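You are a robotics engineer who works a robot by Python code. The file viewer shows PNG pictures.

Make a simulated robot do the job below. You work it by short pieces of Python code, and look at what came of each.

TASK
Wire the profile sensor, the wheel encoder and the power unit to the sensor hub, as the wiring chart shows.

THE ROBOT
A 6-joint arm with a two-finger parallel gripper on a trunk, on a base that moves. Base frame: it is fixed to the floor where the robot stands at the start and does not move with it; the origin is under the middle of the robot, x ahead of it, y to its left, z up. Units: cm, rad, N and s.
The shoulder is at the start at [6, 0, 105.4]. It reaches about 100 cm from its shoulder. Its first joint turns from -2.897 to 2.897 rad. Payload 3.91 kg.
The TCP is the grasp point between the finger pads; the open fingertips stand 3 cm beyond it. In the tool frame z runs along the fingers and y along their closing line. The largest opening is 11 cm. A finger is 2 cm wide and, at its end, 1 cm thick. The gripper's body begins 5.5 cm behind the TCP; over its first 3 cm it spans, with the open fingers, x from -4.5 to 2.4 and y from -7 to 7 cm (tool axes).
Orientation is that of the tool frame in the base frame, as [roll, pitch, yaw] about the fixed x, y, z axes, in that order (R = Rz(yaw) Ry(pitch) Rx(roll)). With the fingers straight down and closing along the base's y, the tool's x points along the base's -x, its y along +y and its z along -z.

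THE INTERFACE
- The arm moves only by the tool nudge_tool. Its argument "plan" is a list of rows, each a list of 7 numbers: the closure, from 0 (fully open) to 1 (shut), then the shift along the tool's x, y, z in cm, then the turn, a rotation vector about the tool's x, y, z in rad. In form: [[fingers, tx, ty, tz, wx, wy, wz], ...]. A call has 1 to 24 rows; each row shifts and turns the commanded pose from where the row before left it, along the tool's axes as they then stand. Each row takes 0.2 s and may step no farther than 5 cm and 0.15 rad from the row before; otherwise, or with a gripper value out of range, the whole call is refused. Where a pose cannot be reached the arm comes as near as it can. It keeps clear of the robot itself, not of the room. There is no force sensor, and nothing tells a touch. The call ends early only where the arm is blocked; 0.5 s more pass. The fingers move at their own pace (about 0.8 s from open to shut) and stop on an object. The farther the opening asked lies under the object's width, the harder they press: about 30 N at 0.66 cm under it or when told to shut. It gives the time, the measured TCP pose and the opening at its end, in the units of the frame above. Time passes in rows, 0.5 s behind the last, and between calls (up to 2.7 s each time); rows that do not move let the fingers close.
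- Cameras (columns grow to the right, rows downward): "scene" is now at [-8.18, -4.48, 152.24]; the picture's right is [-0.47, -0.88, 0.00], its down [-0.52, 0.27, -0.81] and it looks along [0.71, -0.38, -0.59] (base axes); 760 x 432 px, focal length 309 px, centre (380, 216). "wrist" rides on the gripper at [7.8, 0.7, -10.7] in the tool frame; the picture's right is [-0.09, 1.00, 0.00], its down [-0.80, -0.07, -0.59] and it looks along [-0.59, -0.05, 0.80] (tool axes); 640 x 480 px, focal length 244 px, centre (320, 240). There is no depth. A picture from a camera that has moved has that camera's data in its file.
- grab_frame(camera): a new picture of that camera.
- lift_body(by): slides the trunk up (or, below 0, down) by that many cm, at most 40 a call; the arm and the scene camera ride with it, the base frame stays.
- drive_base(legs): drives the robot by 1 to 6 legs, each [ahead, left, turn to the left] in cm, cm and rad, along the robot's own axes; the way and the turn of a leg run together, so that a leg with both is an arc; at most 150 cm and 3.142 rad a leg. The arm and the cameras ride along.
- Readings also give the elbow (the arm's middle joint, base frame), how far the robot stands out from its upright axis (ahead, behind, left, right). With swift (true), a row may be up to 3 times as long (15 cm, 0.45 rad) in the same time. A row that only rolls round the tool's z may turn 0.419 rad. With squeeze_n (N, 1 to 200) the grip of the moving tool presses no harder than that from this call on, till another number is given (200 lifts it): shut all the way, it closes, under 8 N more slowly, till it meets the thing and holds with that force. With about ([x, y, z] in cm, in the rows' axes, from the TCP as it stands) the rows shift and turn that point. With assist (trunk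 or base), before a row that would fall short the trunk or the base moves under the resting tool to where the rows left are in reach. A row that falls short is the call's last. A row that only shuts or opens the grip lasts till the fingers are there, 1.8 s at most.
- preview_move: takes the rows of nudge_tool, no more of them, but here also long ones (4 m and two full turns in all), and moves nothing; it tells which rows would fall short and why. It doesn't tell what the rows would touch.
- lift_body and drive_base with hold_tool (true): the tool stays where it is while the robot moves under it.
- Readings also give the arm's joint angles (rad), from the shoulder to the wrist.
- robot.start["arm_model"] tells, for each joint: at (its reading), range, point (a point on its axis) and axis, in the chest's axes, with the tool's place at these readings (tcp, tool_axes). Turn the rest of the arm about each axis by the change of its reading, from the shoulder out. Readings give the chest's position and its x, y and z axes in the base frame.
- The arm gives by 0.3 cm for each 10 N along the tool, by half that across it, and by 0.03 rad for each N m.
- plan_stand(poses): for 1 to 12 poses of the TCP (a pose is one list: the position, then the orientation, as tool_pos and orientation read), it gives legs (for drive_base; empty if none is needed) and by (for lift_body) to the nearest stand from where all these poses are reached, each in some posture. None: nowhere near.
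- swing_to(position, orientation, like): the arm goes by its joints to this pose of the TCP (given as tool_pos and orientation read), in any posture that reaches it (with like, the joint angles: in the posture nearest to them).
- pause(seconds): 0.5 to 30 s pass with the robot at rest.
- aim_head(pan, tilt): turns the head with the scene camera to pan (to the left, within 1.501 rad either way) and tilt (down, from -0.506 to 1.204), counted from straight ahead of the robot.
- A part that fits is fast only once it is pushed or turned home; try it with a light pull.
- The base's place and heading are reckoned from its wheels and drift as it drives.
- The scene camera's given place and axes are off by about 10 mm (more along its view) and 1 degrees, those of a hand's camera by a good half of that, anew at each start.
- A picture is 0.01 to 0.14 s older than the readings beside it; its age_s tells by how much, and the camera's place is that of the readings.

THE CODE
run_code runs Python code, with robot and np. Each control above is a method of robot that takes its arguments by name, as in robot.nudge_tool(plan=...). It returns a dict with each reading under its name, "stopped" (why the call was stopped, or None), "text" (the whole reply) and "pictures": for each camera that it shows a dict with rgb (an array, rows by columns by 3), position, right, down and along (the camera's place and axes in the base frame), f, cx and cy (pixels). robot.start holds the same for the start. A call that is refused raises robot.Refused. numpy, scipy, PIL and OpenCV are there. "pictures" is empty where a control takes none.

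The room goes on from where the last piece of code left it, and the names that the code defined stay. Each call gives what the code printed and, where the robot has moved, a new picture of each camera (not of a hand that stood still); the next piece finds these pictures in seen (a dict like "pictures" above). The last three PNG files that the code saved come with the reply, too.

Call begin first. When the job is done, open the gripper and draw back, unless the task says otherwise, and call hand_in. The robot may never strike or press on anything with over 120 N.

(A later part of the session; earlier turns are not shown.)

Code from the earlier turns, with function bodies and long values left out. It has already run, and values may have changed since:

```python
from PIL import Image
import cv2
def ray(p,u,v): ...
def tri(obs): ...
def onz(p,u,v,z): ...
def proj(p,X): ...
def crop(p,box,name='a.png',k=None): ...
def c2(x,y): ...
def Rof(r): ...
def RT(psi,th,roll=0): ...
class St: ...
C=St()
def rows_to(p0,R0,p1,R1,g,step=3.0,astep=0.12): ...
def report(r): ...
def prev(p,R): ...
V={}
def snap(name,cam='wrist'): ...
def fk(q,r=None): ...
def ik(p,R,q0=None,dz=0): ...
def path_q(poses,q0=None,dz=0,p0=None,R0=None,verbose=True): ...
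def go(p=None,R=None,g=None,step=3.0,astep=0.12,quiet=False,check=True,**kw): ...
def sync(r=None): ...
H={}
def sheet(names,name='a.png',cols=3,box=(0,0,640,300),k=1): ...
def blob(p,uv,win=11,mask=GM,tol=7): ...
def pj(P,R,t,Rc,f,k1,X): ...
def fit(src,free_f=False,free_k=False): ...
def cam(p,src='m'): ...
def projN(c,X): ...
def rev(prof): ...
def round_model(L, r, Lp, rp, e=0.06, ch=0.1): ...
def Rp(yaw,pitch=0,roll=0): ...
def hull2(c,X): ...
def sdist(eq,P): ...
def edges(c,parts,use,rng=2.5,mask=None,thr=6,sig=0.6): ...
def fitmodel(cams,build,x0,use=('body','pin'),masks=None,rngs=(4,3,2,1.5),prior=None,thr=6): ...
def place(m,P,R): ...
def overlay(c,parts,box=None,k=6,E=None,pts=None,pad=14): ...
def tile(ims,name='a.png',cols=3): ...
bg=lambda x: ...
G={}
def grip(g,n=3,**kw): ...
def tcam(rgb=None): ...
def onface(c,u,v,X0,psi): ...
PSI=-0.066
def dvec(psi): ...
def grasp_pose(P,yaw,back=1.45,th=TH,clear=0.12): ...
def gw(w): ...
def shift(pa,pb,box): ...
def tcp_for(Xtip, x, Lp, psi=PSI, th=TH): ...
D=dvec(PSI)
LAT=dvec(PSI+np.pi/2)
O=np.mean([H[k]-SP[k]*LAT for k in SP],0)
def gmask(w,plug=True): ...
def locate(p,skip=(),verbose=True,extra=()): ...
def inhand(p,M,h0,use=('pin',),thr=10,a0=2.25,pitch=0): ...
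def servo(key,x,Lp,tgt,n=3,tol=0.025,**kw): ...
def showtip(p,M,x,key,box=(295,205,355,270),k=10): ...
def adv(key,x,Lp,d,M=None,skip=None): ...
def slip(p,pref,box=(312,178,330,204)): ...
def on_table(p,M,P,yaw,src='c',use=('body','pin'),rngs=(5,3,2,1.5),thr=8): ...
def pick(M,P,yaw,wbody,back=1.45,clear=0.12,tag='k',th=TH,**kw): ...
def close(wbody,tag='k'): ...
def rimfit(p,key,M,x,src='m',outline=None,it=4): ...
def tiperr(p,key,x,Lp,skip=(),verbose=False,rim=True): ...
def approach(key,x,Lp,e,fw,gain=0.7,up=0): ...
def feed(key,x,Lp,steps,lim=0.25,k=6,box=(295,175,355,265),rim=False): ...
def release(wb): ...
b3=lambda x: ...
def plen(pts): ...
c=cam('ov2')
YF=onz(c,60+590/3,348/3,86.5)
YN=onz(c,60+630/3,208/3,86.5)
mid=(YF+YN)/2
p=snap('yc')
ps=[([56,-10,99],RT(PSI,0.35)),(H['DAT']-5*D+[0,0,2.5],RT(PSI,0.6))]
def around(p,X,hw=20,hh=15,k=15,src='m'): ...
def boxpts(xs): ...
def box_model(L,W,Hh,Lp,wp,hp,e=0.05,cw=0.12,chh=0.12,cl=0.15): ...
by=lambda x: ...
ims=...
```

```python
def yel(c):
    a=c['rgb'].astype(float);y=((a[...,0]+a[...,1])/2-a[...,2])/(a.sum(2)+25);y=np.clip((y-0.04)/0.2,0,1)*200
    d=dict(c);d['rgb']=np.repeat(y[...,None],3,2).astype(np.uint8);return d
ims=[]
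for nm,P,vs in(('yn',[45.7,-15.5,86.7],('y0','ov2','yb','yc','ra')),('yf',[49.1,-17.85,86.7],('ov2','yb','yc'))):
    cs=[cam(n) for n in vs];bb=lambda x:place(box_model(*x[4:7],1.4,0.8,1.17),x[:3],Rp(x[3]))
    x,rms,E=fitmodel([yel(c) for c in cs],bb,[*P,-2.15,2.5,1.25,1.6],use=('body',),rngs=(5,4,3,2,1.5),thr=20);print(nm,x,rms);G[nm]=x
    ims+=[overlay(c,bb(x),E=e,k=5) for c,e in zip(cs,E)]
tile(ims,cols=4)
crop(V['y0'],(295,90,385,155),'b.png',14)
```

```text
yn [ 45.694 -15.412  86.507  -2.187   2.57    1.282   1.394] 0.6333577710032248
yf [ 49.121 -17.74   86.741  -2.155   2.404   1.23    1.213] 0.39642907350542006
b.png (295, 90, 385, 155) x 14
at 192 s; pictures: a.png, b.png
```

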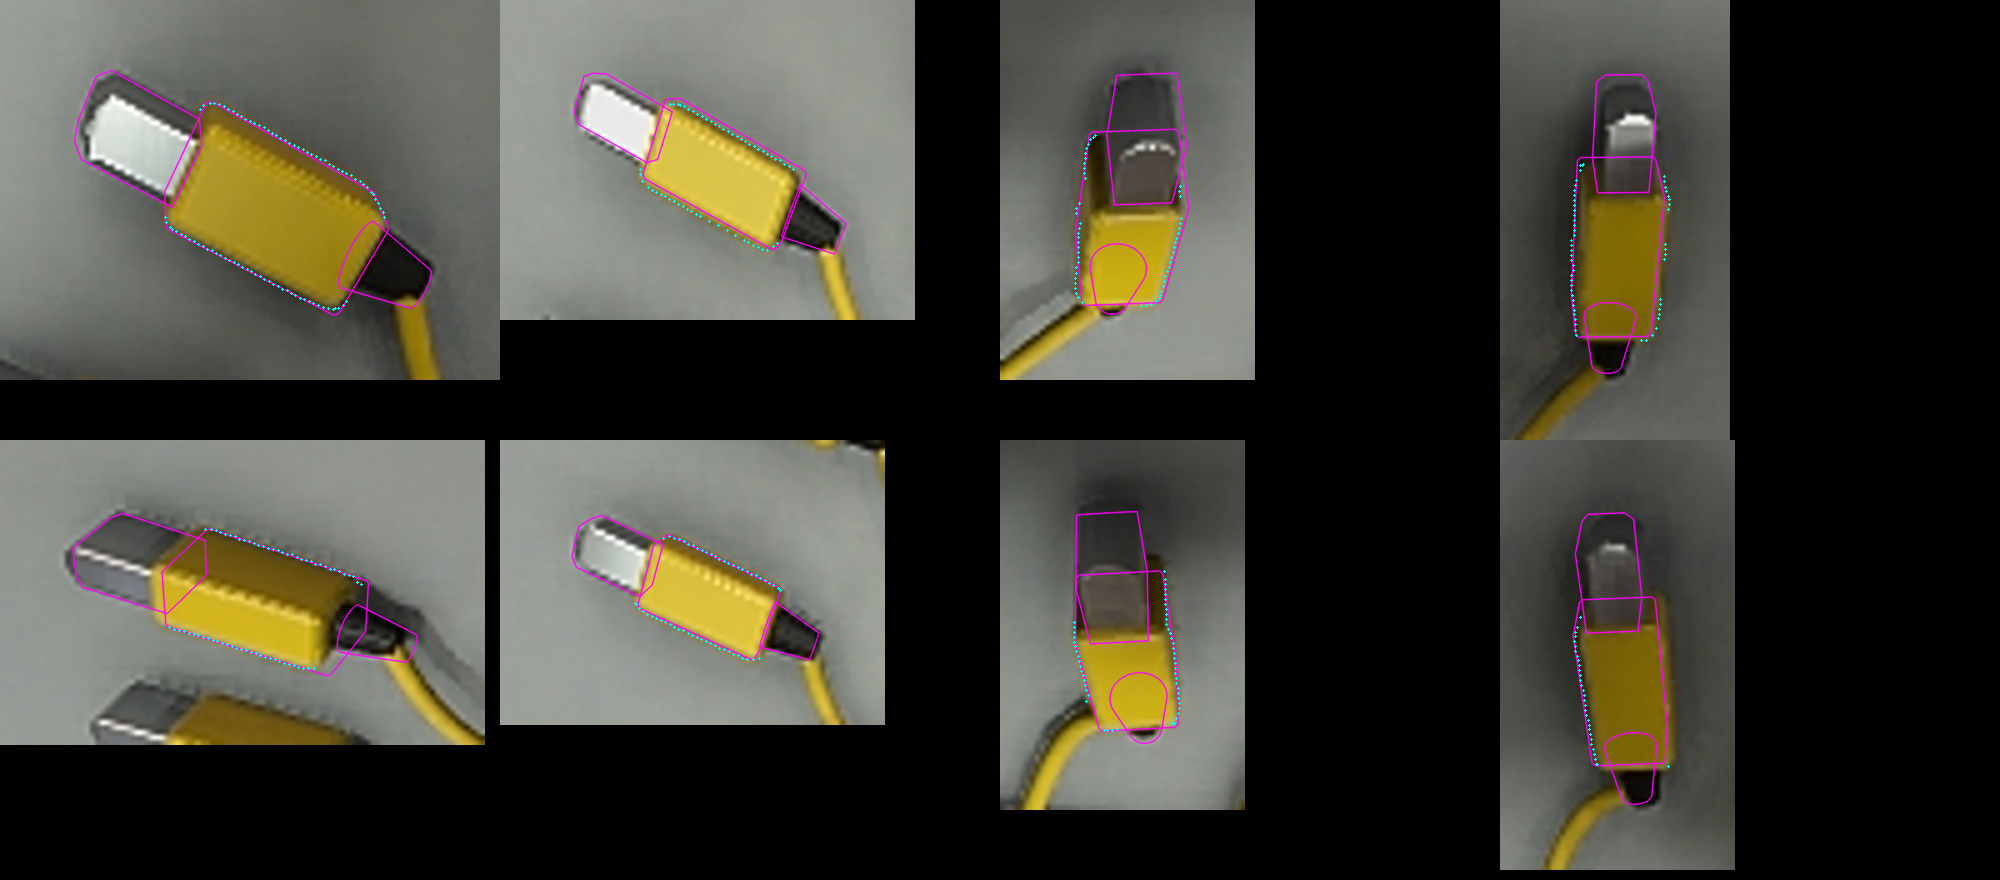

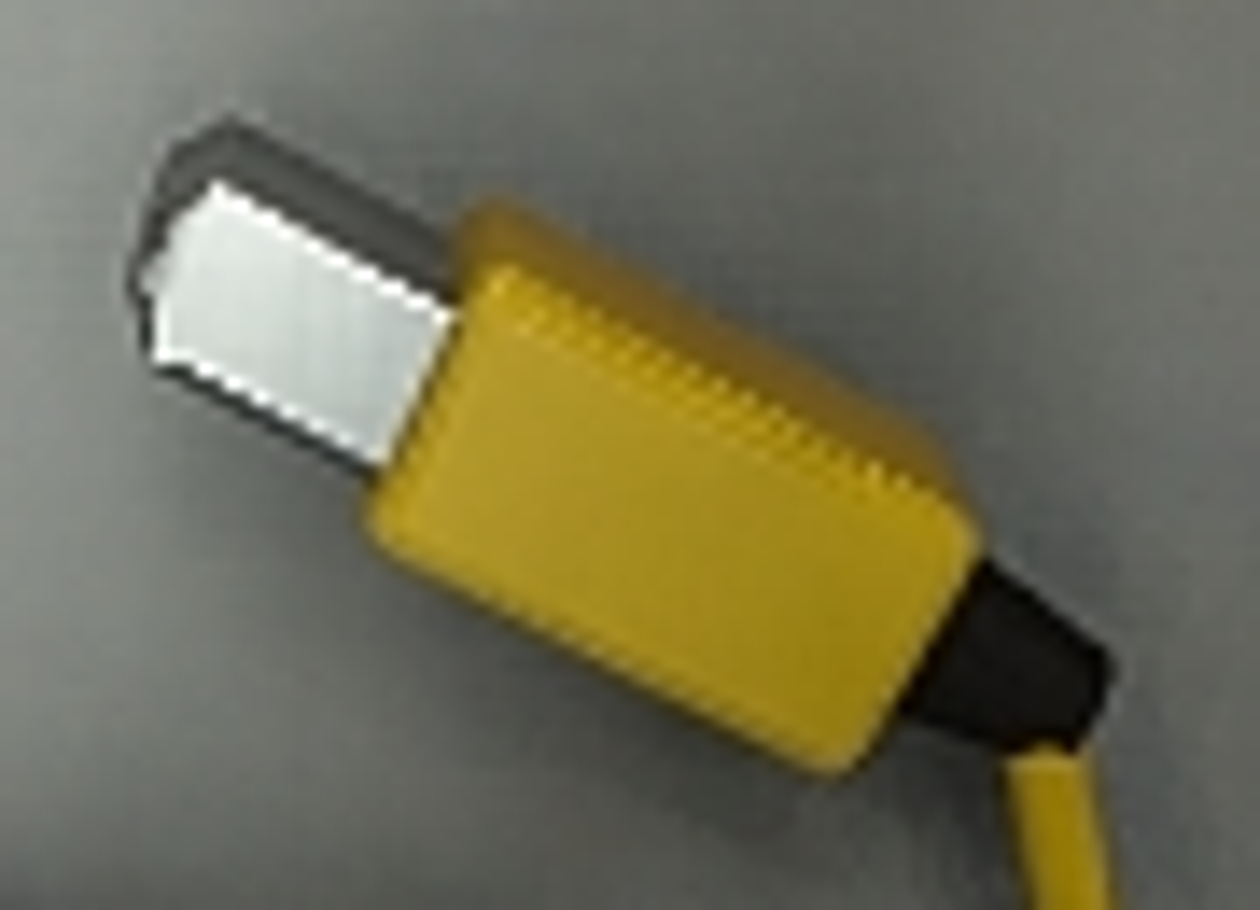

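```python
MYS=box_model(2.55,1.22,1.5,1.45,0.8,1.17)
PF=np.array([49.1,-17.8,86.65]);yf=-2.155
ctr=PF-1.27*dvec(yf)
ps=[([56,-16,101],RT(-0.9,0.15)),(np.r_[ctr[:2],97],RT(yf,0)),(np.r_[ctr[:2],93],RT(yf,0))]
path_q(ps)
for P_,R_ in ps:go(P_,R_,g=gw(5),step=2.5)
p=snap('yf0')
def on_table_y(p,M,P,yaw,src='c',rngs=(6,4,3,2,1.5)):
    c=cam(p,src);b=lambda x:place(M,np.array([x[0],x[1],P[2]]),Rp(x[2]))
    x,rms,E=fitmodel([yel(c)],b,[P[0],P[1],yaw],use=('body',),masks=[gmask(p['w'])],rngs=rngs,thr=20);print('on table',x,round(rms,2))
    return np.array([x[0],x[1],P[2]]),x[2],overlay(c,b(x),E=E[0],k=8,pad=22)
PF,yf,im=on_table_y(p,MYS,PF,yf);tile([im])
```

```text
end q [-0.432  0.509  1.57  -0.001  1.061  2.529] margin [2.405 1.407 1.083 2.642 0.756 0.473] min|q5| 0.92 res 0.0
t 194.1 pos [ 55.7  -16.13 100.75] meas-cmd [-0.3  -0.13 -0.25] [-0.003 -0.001  0.002] w 5.05 q [-0.454, 0.522, 0.0, 1.337, -0.155, 1.246, 1.339] 
t 196.9 pos [ 49.68 -16.88  96.82] meas-cmd [-0.12  -0.139 -0.18 ] [0.003 0.003 0.001] w 5.05 q [-0.424, 0.456, 0.0, 1.518, 0.003, 1.168, 2.517] 
t 197.7 pos [ 49.55 -17.03  92.73] meas-cmd [-0.25  -0.289 -0.27 ] [0.004 0.004 0.001] w 5.05 q [-0.424, 0.51, 0.0, 1.573, 0.003, 1.059, 2.515] 
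on table [ 49.292 -17.619  -2.165] 0.66
at 198 s; pictures: scene, wrist, a.png
```

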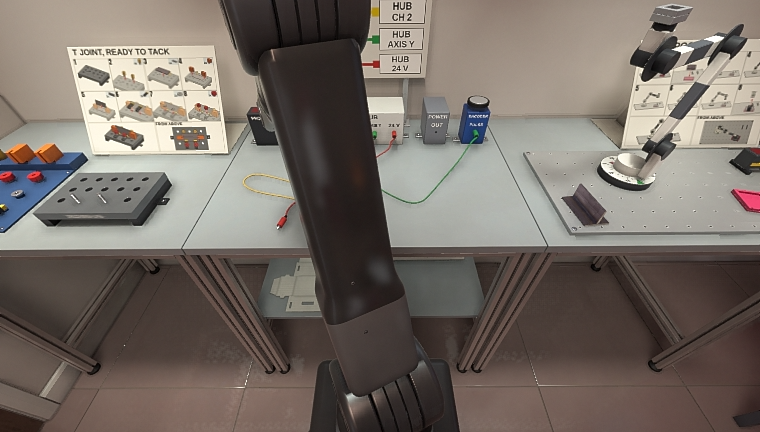

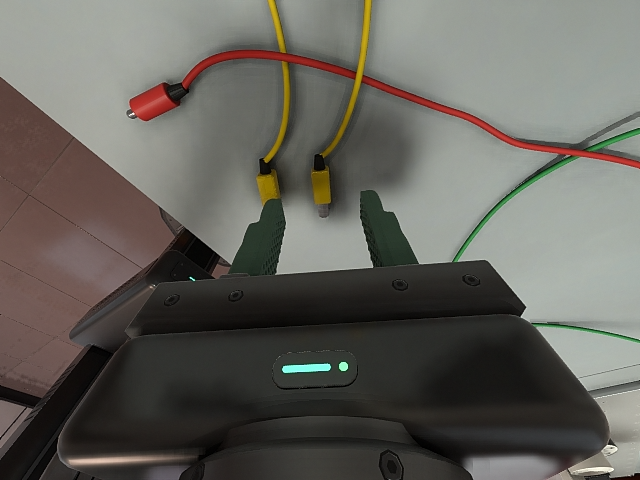

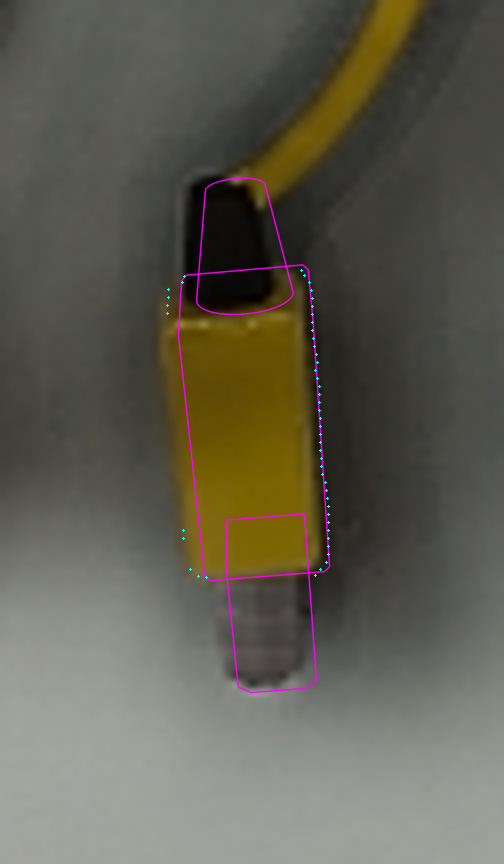

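```python
PF,yf,im=on_table(V['yf0'],MYS,np.array([49.2,-17.55,86.8]),-2.16,use=('body',),rngs=(3,2,1.5))
def tip_over(P,yaw,sgn=1,w=5.0,zoff=0.2,s=1.2,alphas=(0,15,30,45,60),tag='t'):
    R=RT(yaw,0);y=R[:,1]*sgn;ctr=P-1.27*dvec(yaw)+0.08*R[:,1]
    def pose(a,extra=0):
        a=np.radians(a);lat=0.61-1.22*np.cos(a)+s*np.sin(a)+extra;h=1.22*np.sin(a)+s*np.cos(a)
        q=ctr+y*(lat+w/2);q[2]=85.95+h+3+zoff;return q
    go(pose(0,-0.5)+[0,0,2],R,step=1.5,quiet=True);go(pose(0,-0.5),R,step=0.6);ims=[overlay(cam(snap(tag+'a')),{},box=(250,150,370,260),k=5)]
    for a in alphas:
        go(pose(a),R,step=0.25);ims.append(overlay(cam(snap(tag+str(a))),{},box=(250,150,370,260),k=5))
    return ims
ims=tip_over(PF,yf,alphas=(0,15,30));tile(ims+[im],cols=3)
```

```text
on table [ 49.293 -17.466  -2.146] 0.38
t 199.6 pos [ 50.91 -17.55  90.35] meas-cmd [-0.308 -0.35  -0.   ] [-0.001  0.006  0.   ] w 5.05 q [-0.403, 0.572, 0.0, 1.562, 0.003, 1.011, 2.485] 
t 200.5 pos [ 51.44 -17.49  90.35] meas-cmd [-0.197 -0.018 -0.   ] [0.001 0.005 0.002] w 5.05 q [-0.396, 0.578, 0.0, 1.55, 0.003, 1.016, 2.478] 
t 201.3 pos [ 51.67 -17.85  90.64] meas-cmd [-0.263 -0.186  0.015] [0.001 0.005 0.002] w 5.05 q [-0.389, 0.578, 0.0, 1.539, 0.003, 1.026, 2.471] 
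t 202.0 pos [ 52.15 -18.07  90.69] meas-cmd [-0.128 -0.182 -0.109] [-0.001  0.006  0.   ] w 5.05 q [-0.38, 0.583, 0.0, 1.525, 0.003, 1.035, 2.464]
at 202 s; pictures: scene, wrist, a.png
```

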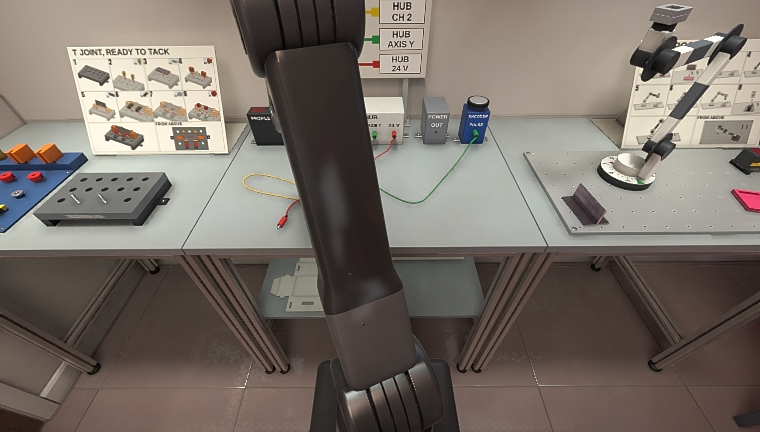

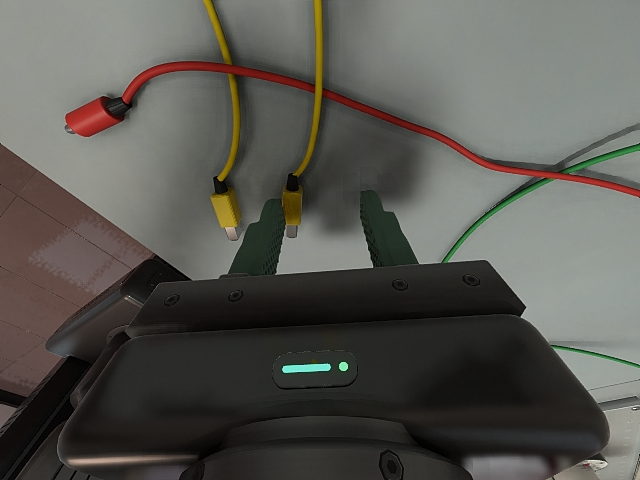

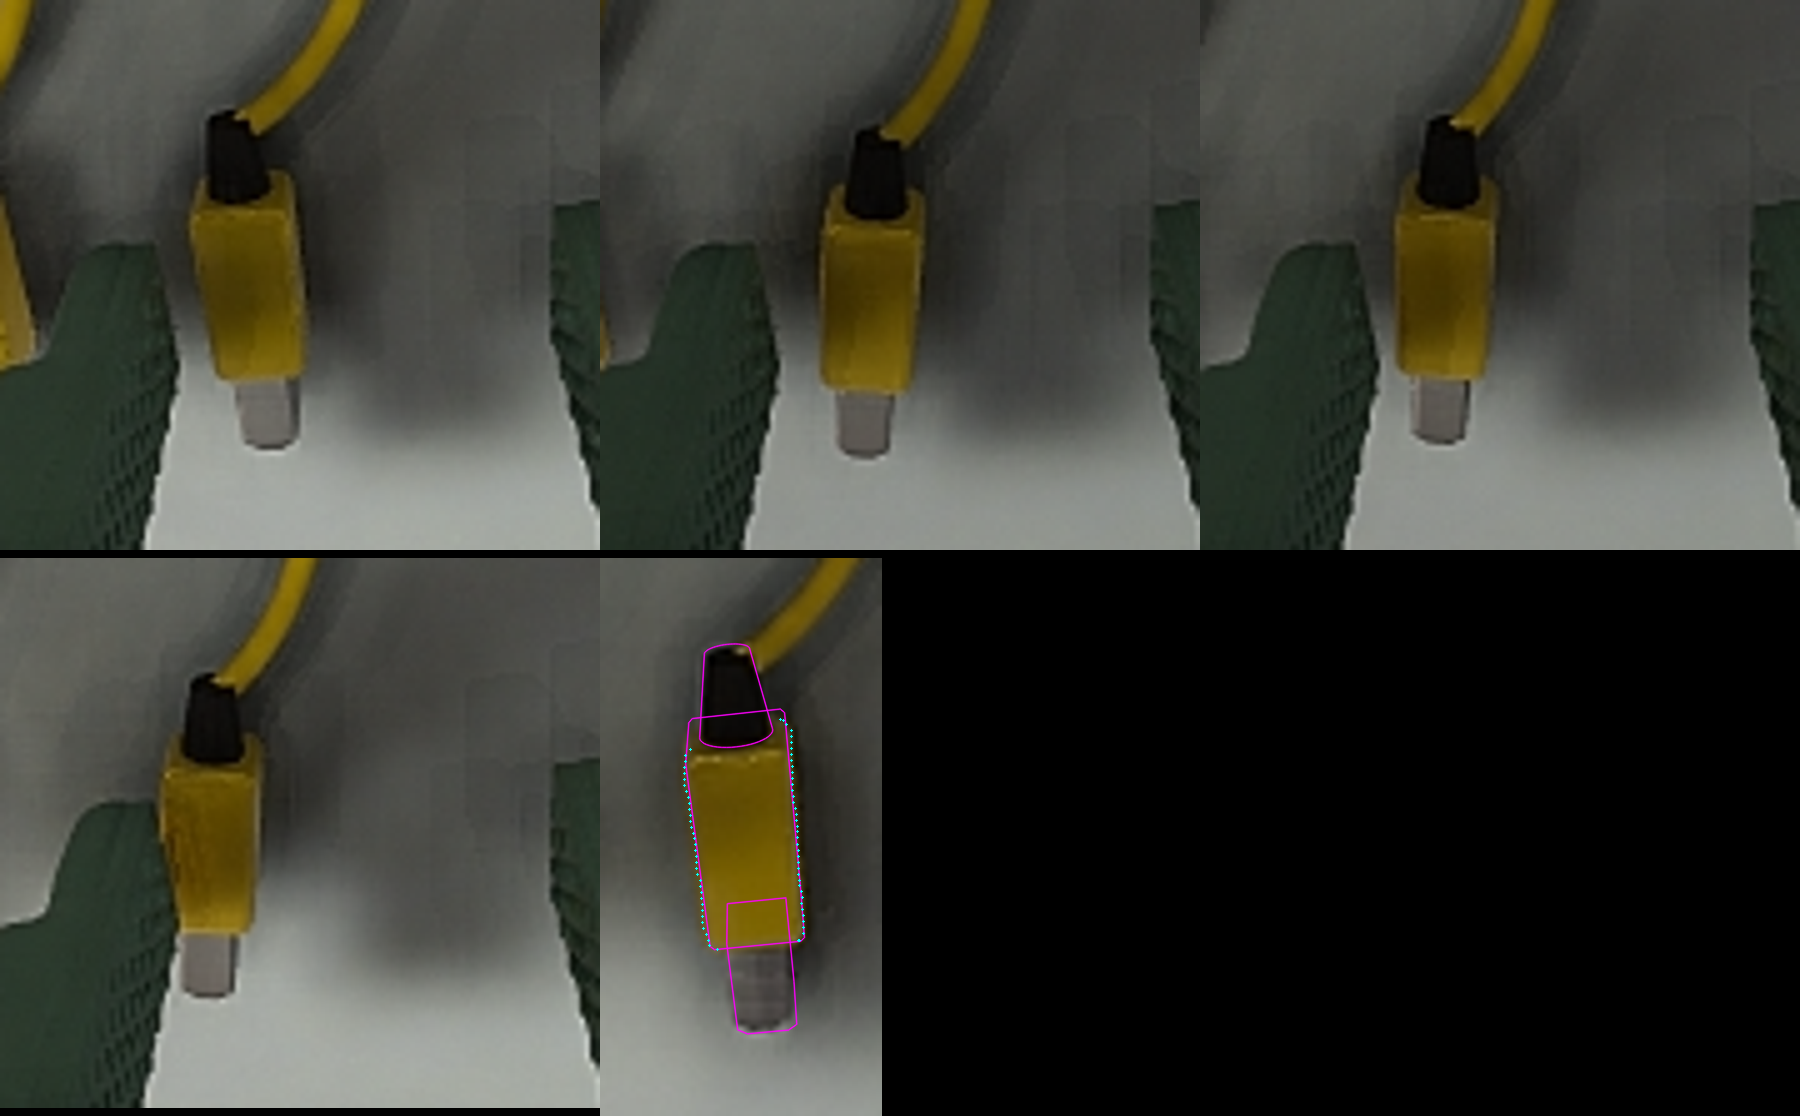

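```python
ims=[]
for n,uv in(('ta',(304,236)),('t0',(302.5,238)),('t15',(298,236)),('t30',(292,235))):
    c=cam(n);print(n,V[n]['cp'],V[n]['mp'],onz(c,*uv,87.1))
    ims.append(np.array(Image.fromarray(V[n]['rgb']).crop((190,30,400,270)).resize((840,960),Image.BICUBIC)))
tile(ims[:2],'a.png',2)
```

```text
ta [ 51.218 -17.2    90.35 ] [ 50.91 -17.55  90.35] [ 48.342 -18.562  87.1  ]
t0 [ 51.637 -17.472  90.35 ] [ 51.44 -17.49  90.35] [ 48.674 -18.568  87.1  ]
t15 [ 51.933 -17.664  90.625] [ 51.67 -17.85  90.64] [ 48.608 -18.727  87.1  ]
t30 [ 52.278 -17.888  90.799] [ 52.15 -18.07  90.69] [ 48.762 -18.624  87.1  ]
at 202 s; pictures: a.png
```

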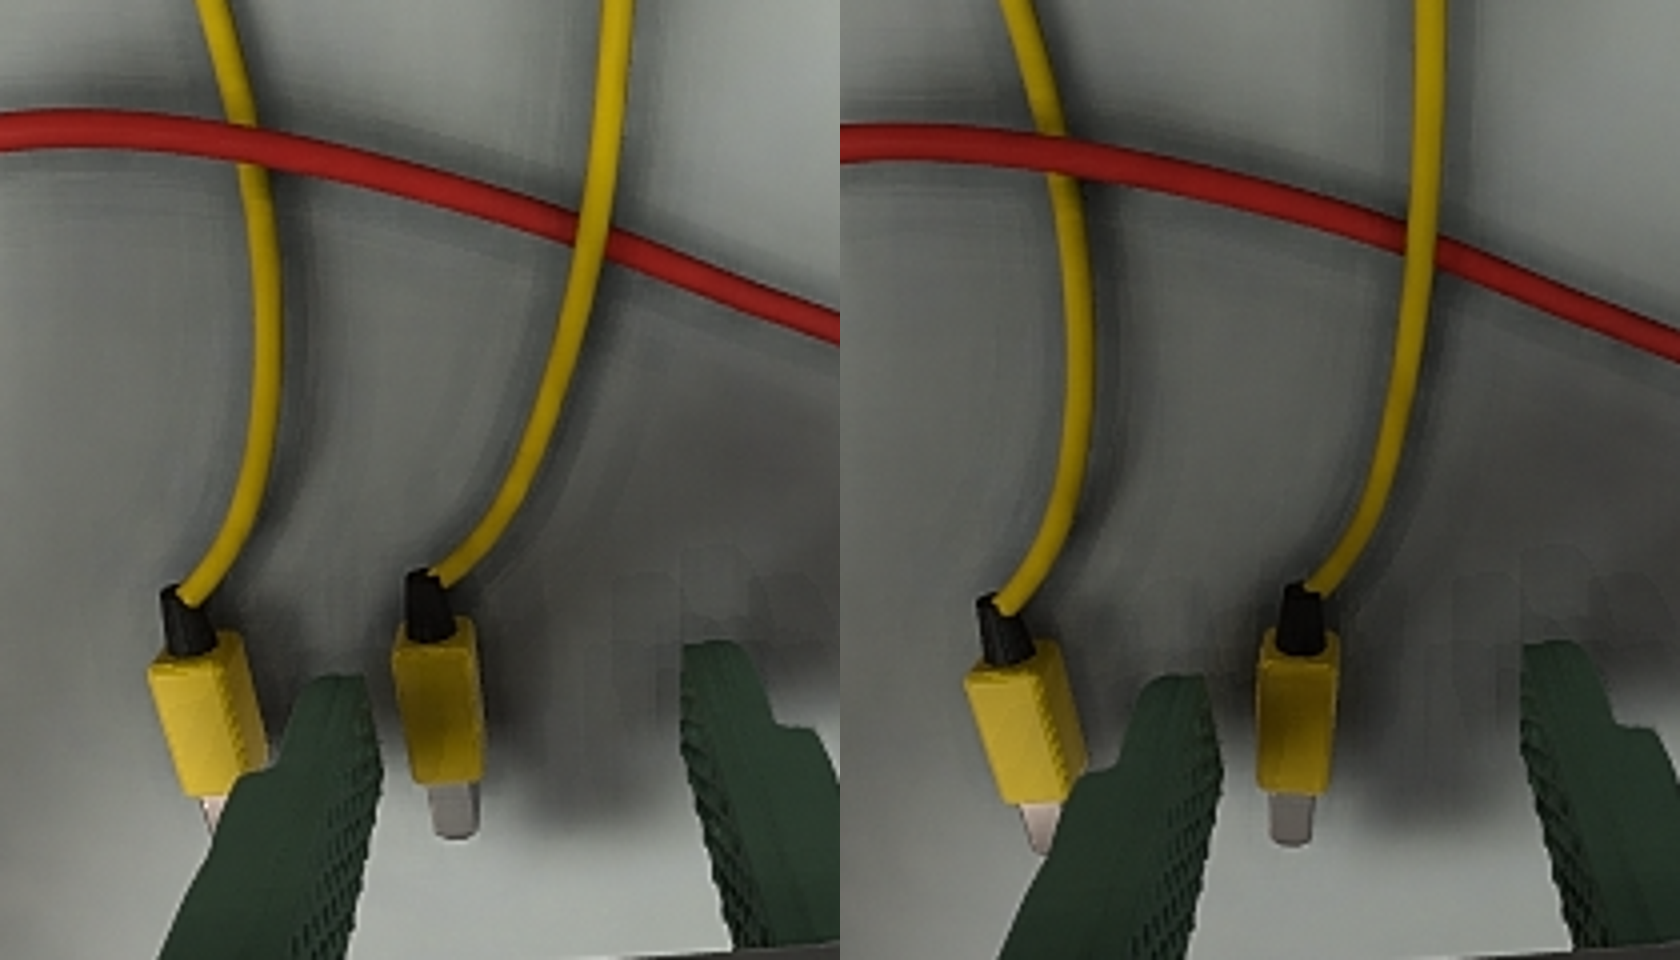

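```python
R=C.R.copy();go(C.p-0.8*R[:,1]+[0,0,1.0],step=0.6);p=snap('yf1')
P0=np.array([49.55,-17.55,86.75]);tile([overlay(cam(p,'c'),place(MYS,P0,Rp(-2.28)),k=8,pad=22)],'b.png')
PF,yf,im=on_table(p,MYS,P0,-2.28,use=('body',),rngs=(6,4,3,2,1.5));tile([im])
```

```text
t 203.0 pos [ 51.49 -17.81  91.8 ] meas-cmd [-0.117 -0.357  0.001] [0.    0.004 0.   ] w 5.05 q [-0.394, 0.557, 0.0, 1.534, 0.003, 1.054, 2.477] 
on table [ 49.623 -17.593  -2.341] 0.35
at 203 s; pictures: scene, wrist, b.png, a.png
```

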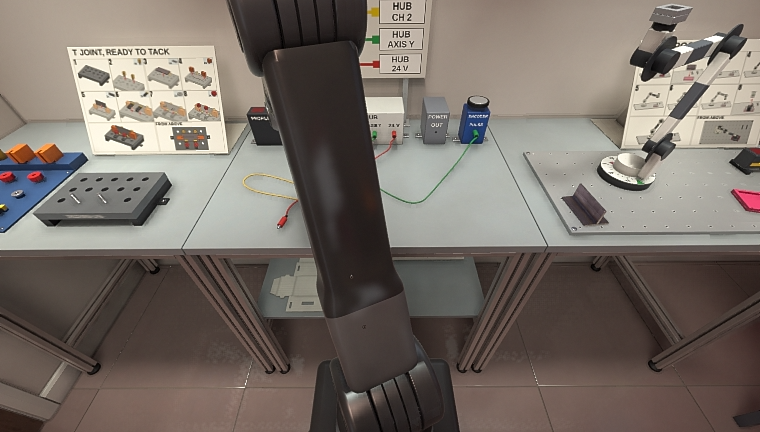

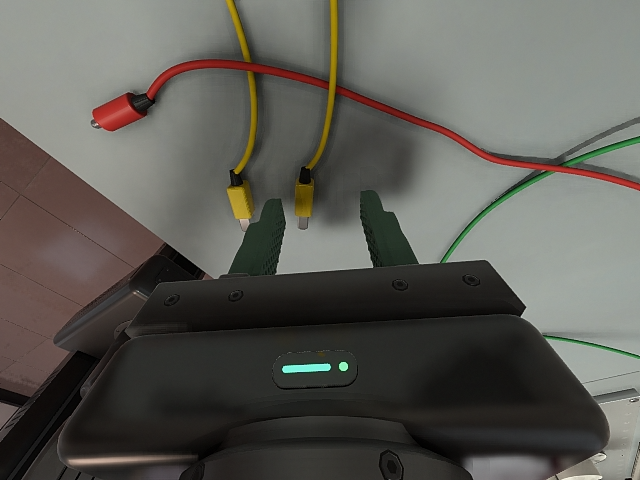

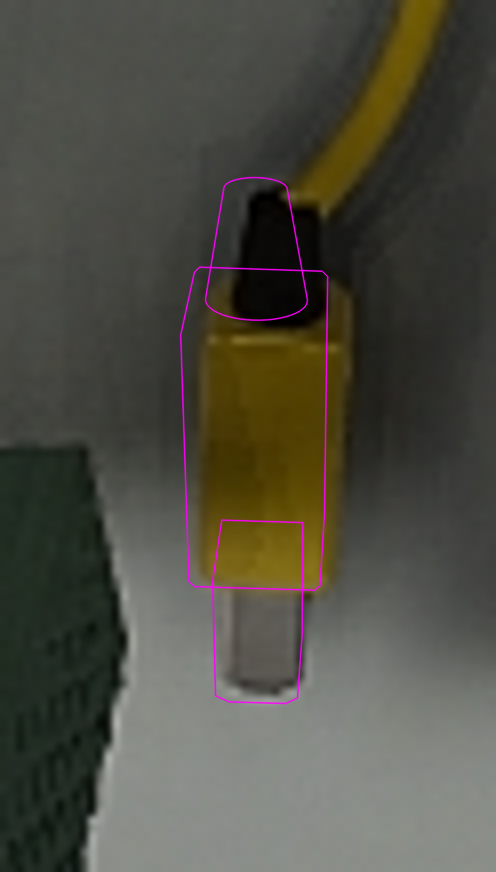

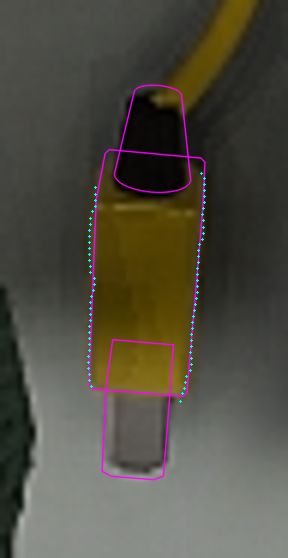

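```python
go(C.p+[0,0,6],g=0.0)
yw=-2.341+np.pi
ps=[([52,-18,100],RT(-0.8,0.2)),([51,-20,99],RT(0.5,0.4)),([*(PF[:2]-1.5*dvec(yw)[:2]),92],RT(yw+0.1,0.7))]
path_q(ps)
for P_,R_ in ps:go(P_,R_,step=2.5)
p=snap('yd');tile([around(p,PF,hw=30,hh=32,k=14),around(p,G['yn'][:3],hw=30,hh=32,k=14)])
```

```text
t 204.0 pos [ 51.33 -17.63  97.73] meas-cmd [-0.277 -0.177 -0.069] [-0.001  0.006  0.   ] w 10.95 q [-0.396, 0.48, 0.0, 1.456, 0.003, 1.21, 2.48] 
end q [-0.122  0.398  1.799  0.916  0.646 -1.508] margin [2.395 1.579 0.854 1.946 0.794 0.609] min|q5| 0.61 res 0.0
t 206.9 pos [ 51.91 -18.29 100.07] meas-cmd [-0.09 -0.29  0.07] [-0.002  0.004  0.007] w 10.95 q [-0.461, 0.424, 0.0, 1.518, -0.206, 1.138, 1.276] 
t 209.5 pos [ 50.86 -20.27  99.08] meas-cmd [-0.14 -0.27  0.08] [0.004 0.004 0.009] w 10.95 q [-0.298, 0.305, 0.0, 1.681, 0.154, 0.777, -0.356] 
t 210.9 pos [ 48.23 -18.85  92.03] meas-cmd [-0.348 -0.181  0.03 ] [-0.006  0.007  0.004] w 10.95 q [-0.115, 0.396, 0.0, 1.798, 0.904, 0.654, -1.503]
at 211 s; pictures: scene, wrist, a.png
```

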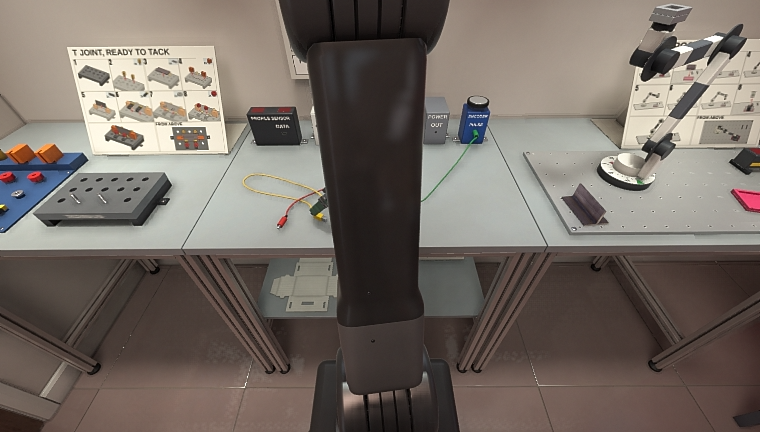

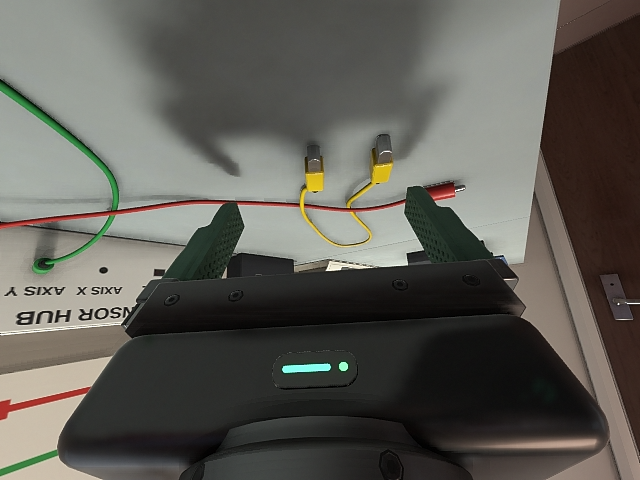

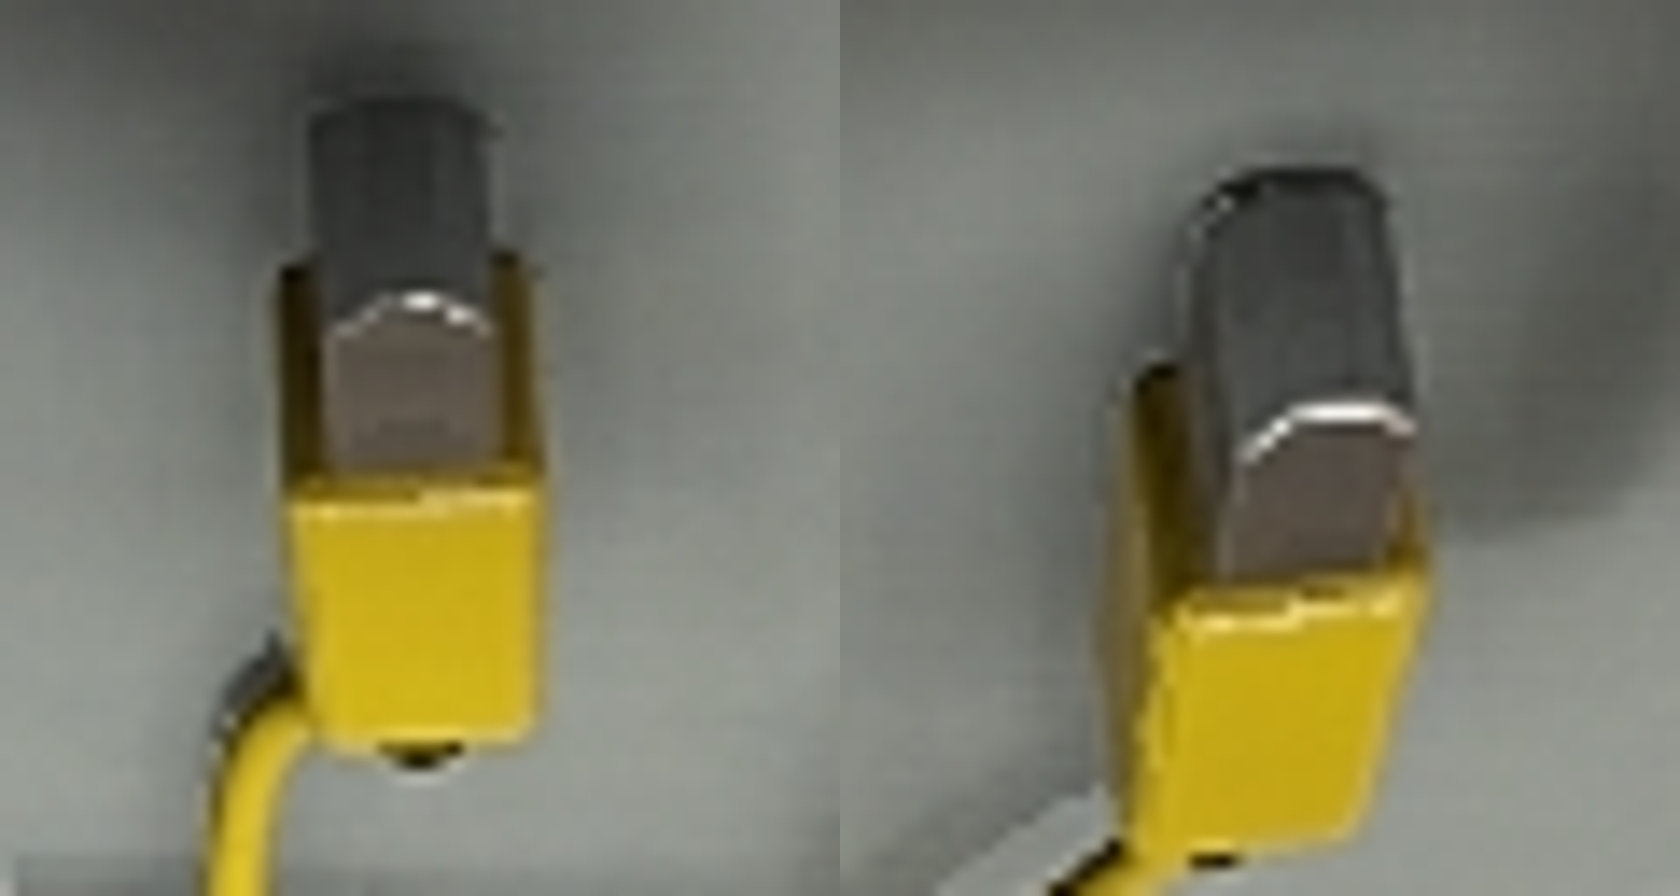

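```python
MYS=box_model(2.55,1.28,1.28,1.42,0.8,1.15,cw=0.22,chh=0.05,cl=0.2)
yf=-2.341;ctr=PF-1.27*dvec(yf)
ps=[([51,-20,99],RT(0.5,0.4)),([52,-18,100],RT(-0.8,0.2)),(np.r_[ctr[:2],97],RT(yf,0))]
for P_,R_ in ps:go(P_,R_,step=2.5,quiet=True)
R=RT(yf,0);q=ctr+R[:,1]*1.2;q[2]=92
go(q,R,g=gw(5),step=2);p=snap('yf2')
PF,yf,im=on_table(p,MYS,np.array([49.62,-17.6,86.6]),yf,use=('body',),rngs=(6,4,3,2,1.5));tile([im])
```

```text
t 220.4 pos [ 51.13 -17.48  91.96] meas-cmd [-0.238  0.037 -0.04 ] [0.002 0.008 0.001] w 5.0 q [-0.396, 0.548, 0.0, 1.538, 0.005, 1.061, 2.674] 
on table [ 49.608 -17.844  -2.328] 0.24
at 220 s; pictures: scene, wrist, a.png
```

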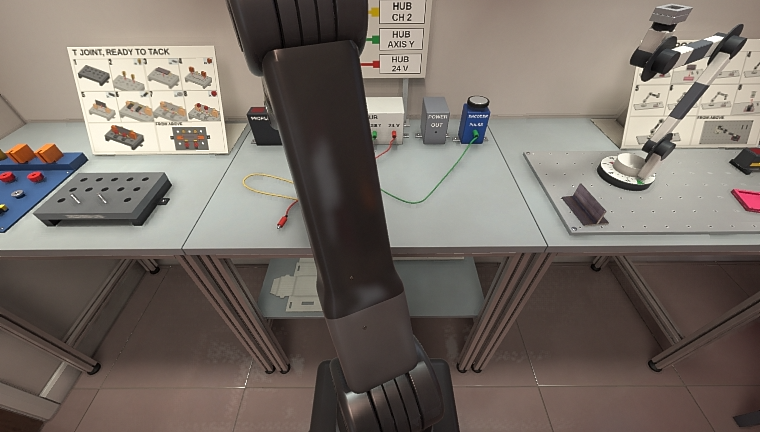

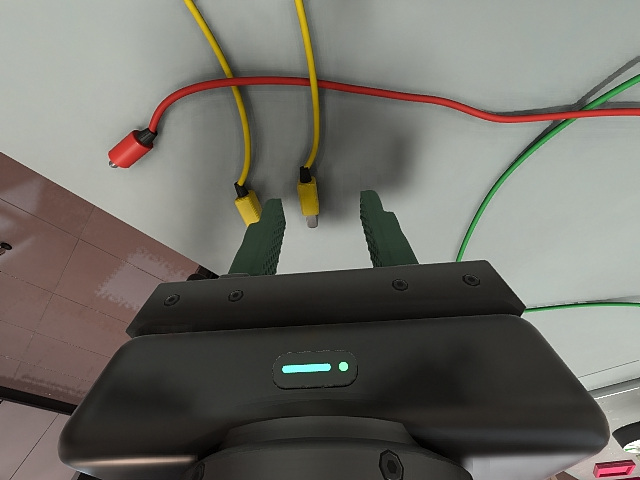

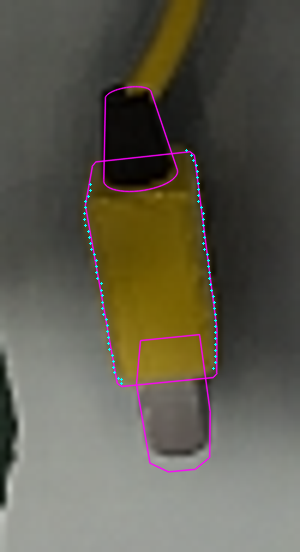

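```python
MYS=box_model(2.55,1.28,1.28,1.2,0.8,1.15,cw=0.22,chh=0.05,cl=0.2)
def through(ps,R=None,quiet=False):
    R=C.R if R is None else R;rows=[];p0=C.p
    for q in ps:rows.append([float(C.g)]+list(map(float,R.T@(q-p0)))+[0,0,0]);p0=q
    r=robot.nudge_tool(plan=rows);C.r=r;C.p=p0
    if r['stopped']:print(r['text']);sync(r);raise RuntimeError('stopped')
    if not quiet:report(r)
def arc_pose(P,yaw,a,s,extra=0,sgn=1,w=5.0,z0=89.12):
    R=RT(yaw,0);ctr=P-1.2*dvec(yaw)+0.08*R[:,1];a=np.radians(a)
    lat=0.64-1.28*np.cos(a)+s*np.sin(a)+extra;h=1.28*np.sin(a)+s*np.cos(a)
    q=ctr+R[:,1]*sgn*(lat+w/2);q[2]=z0+h;return q
def view(tag,box=(250,150,370,260),k=5):return overlay(cam(snap(tag)),{},box=box,k=k)
go(arc_pose(PF,yf,0,0.85,-0.3),RT(yf,0),step=0.5);ims=[view('ta')]
PF,yf_,im=on_table(V['ta'],MYS,PF,yf,use=('body',),rngs=(4,3,2,1.5))
through([arc_pose(PF,yf,0,0.85,e) for e in(-0.2,-0.1,0)]+[arc_pose(PF,yf,a,0.85+a/300) for a in(3,6,9,12,15,18)]);ims.append(view('tb'))
tile(ims+[im])
```

```text
t 221.9 pos [ 51.52 -18.27  89.94] meas-cmd [-0.104 -0.171 -0.03 ] [0.001 0.003 0.005] w 5.0 q [-0.382, 0.579, 0.0, 1.559, 0.002, 1.004, 2.644] 
on table [ 49.584 -17.676  -2.338] 0.43
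t 224.0 pos [ 51.95 -18.47  90.31] meas-cmd [-0.118 -0.098 -0.071] [0.001 0.003 0.005] w 5.0 q [-0.374, 0.585, 0.0, 1.541, 0.002, 1.018, 2.635]
at 224 s; pictures: scene, wrist, a.png
```

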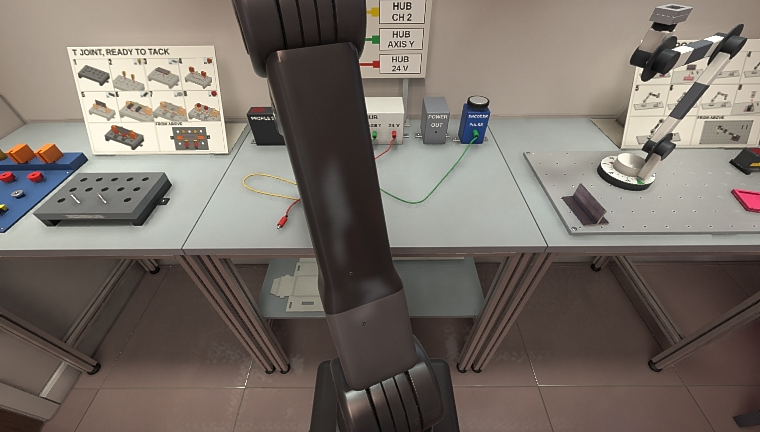

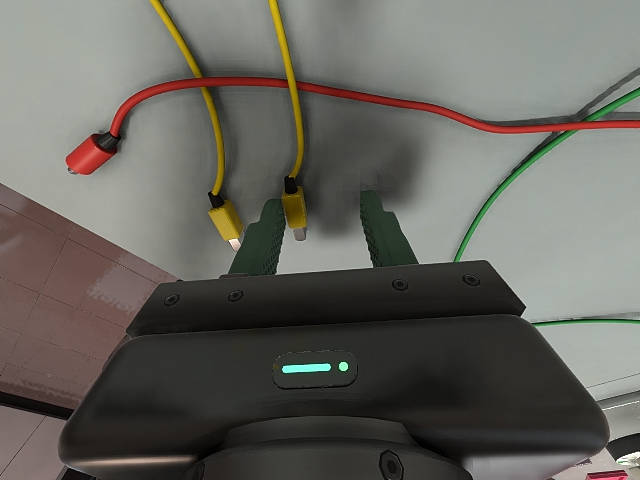

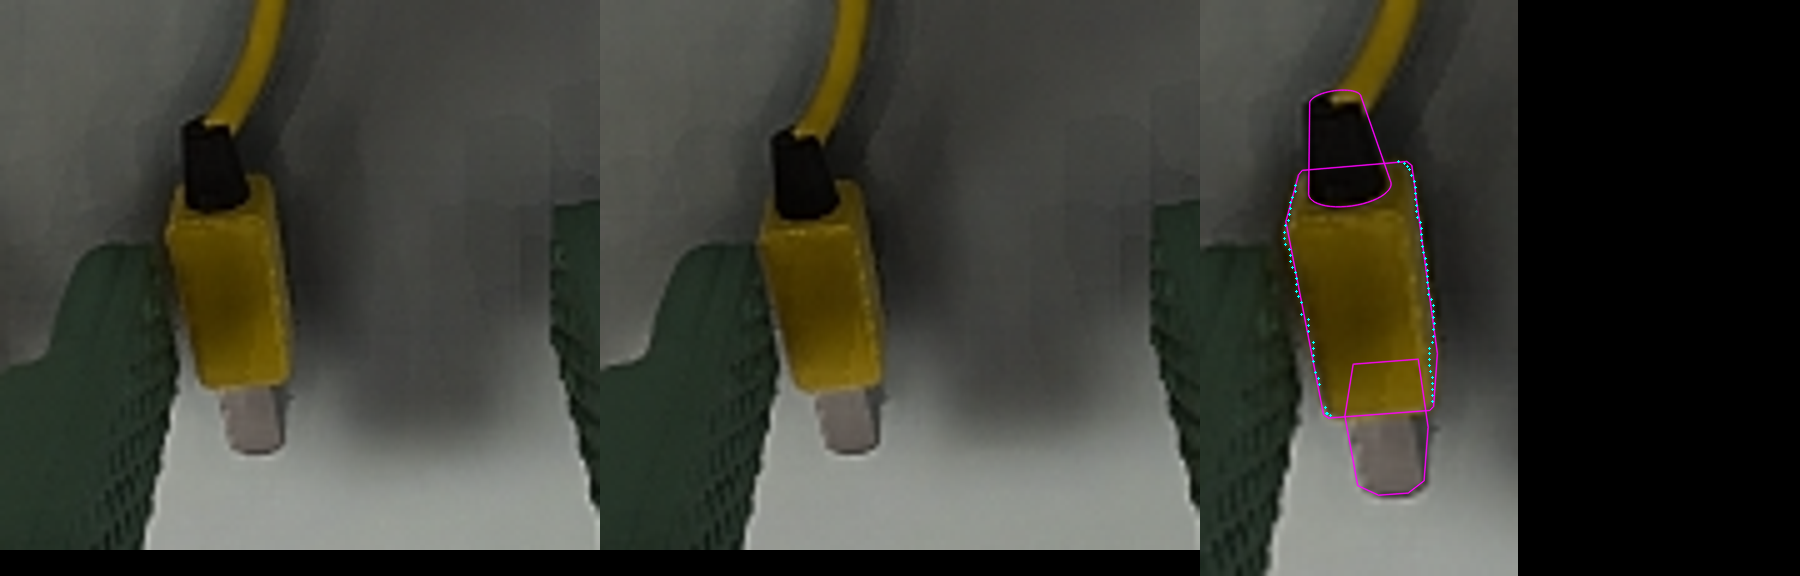

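```python
go(C.p-0.5*C.R[:,1]+[0,0,0.1],step=0.5,quiet=True);go(C.p+[0,0,5],step=1.5)
go([57.5,-8.5,96],RT(-2.25,0),g=gw(2.5),step=2);p=snap('cab0');c=cam(p,'c')
def ymask(p):
    a=p['rgb'].astype(float);return (((a[...,0]+a[...,1])/2-a[...,2])/(a.sum(2)+25)>0.16)&(a[...,1]>0.62*a[...,0])&(a[...,0]>a[...,1])&(gmask(p['w'])==0)
def topview(p,x0=40,x1=76,y0=-26,y1=14,z=86.2,k=25,src='m',name='a.png'):
    c=cam(p,src);ys=np.arange(y1,y0,-1/k);xs=np.arange(x1,x0,-1/k);Y,X=np.meshgrid(ys,xs);Pw=np.stack([X,Y,np.full_like(X,z)],-1)
    U=(projN(c,Pw)-0.5).astype(np.float32);U[((Pw-c['position'])@c['along'])<0.5]=-10;im=cv2.remap(p['rgb'],U[...,0],U[...,1],cv2.INTER_CUBIC)
    for x in range(int(np.ceil(x0/5)*5),int(x1),5):
        cv2.line(im,(0,int((x1-x)*k)),(im.shape[1],int((x1-x)*k)),(255,255,255),1);cv2.putText(im,str(x),(2,int((x1-x)*k)-3),0,0.5,(0,255,255),1)
    for y in range(int(np.ceil(y0/5)*5),int(y1),5):
        cv2.line(im,(int((y1-y)*k),0),(int((y1-y)*k),im.shape[0]),(255,255,255),1);cv2.putText(im,str(y),(int((y1-y)*k)+2,14),0,0.5,(0,255,255),1)
    Image.fromarray(im).save(name)
topview(p,src='c')
```

```text
t 226.0 pos [ 51.58 -18.31  95.4 ] meas-cmd [-0.125 -0.281 -0.081] [0.001 0.003 0.005] w 5.0 q [-0.382, 0.508, 0.0, 1.492, 0.002, 1.143, 2.646] 
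t 227.7 pos [57.46 -8.58 96.  ] meas-cmd [-0.04 -0.08  0.  ] [0.003 0.006 0.006] w 2.53 q [-0.513, 0.665, 0.0, 1.215, 0.005, 1.265, 2.697]
at 228 s; pictures: scene, wrist, a.png
```

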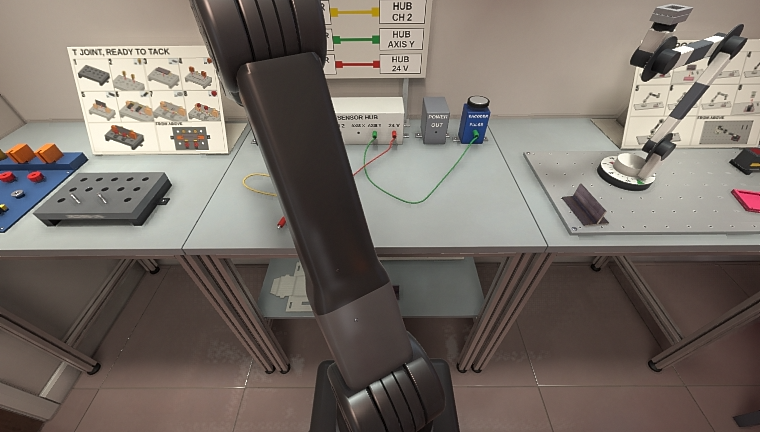

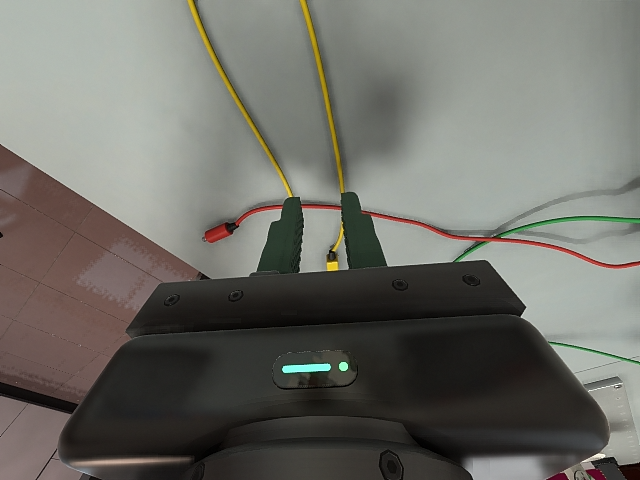

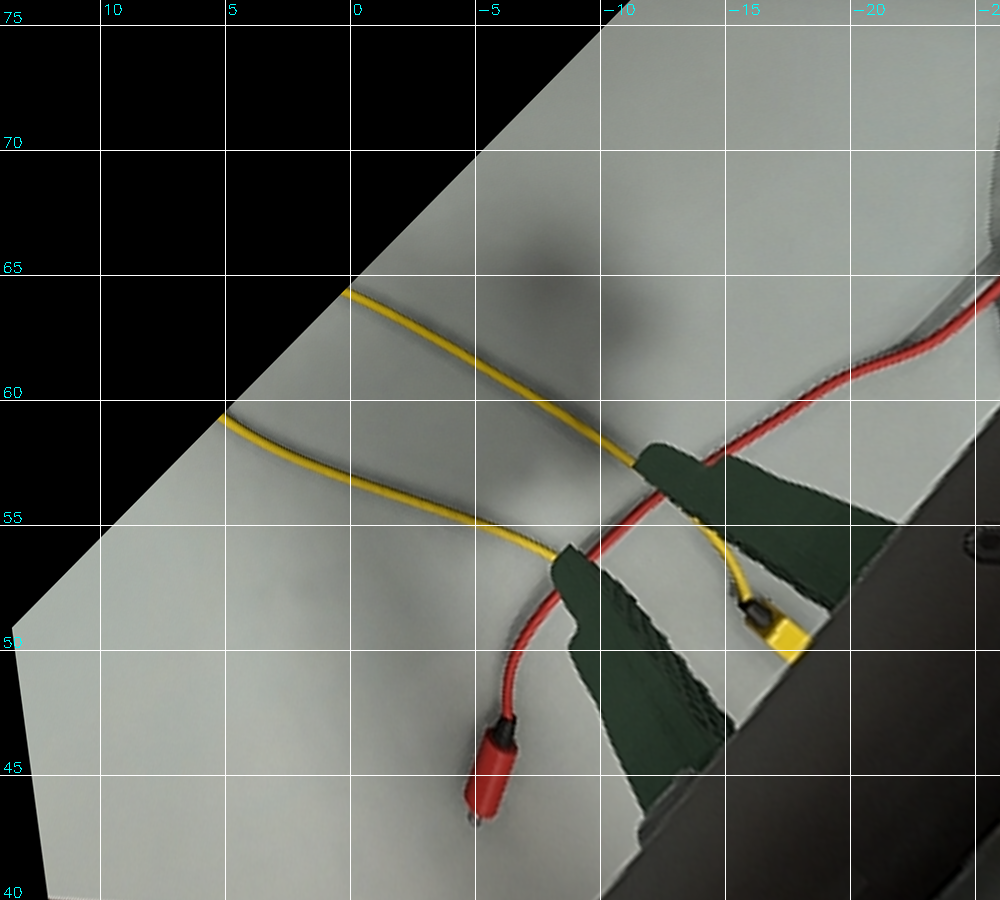

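```python
Rc_=RT(-2.126,0);q=np.array([58.7,-9.5,89.2])+0.08*Rc_[:,1]
go(q+[0,0,2],Rc_,step=2,quiet=True);go(q,Rc_,step=0.5);ims=[view('ca',box=(260,130,380,270))]
grip(gw(0.8),2);grip(gw(0.15),4);ims.append(view('cb',box=(260,130,380,270)))
go(q+[0,0,5],step=1);ims.append(view('cc',box=(260,130,380,270)));tile(ims)
```

```text
t 229.8 pos [58.64 -9.61 89.03] meas-cmd [-0.128 -0.068 -0.17 ] [-0.     0.005  0.005] w 2.53 q [-0.487, 0.763, 0.0, 1.262, 0.002, 1.119, 2.55] 
t 230.8 pos [58.56 -9.52 89.1 ] meas-cmd [-0.208  0.022 -0.1  ] [-0.002  0.007  0.005] w 0.87 q [-0.489, 0.763, 0.0, 1.26, 0.002, 1.121, 2.552] 
t 232.2 pos [58.55 -9.53 89.11] meas-cmd [-0.218  0.012 -0.09 ] [-0.     0.007  0.006] w 0.3 q [-0.489, 0.763, 0.0, 1.26, 0.0, 1.122, 2.552] 
t 233.9 pos [58.5  -9.71 94.32] meas-cmd [-0.268 -0.168  0.12 ] [-0.     0.007  0.006] w 0.3 q [-0.487, 0.702, 0.0, 1.208, 0.0, 1.236, 2.55]
at 234 s; pictures: scene, wrist, a.png
```

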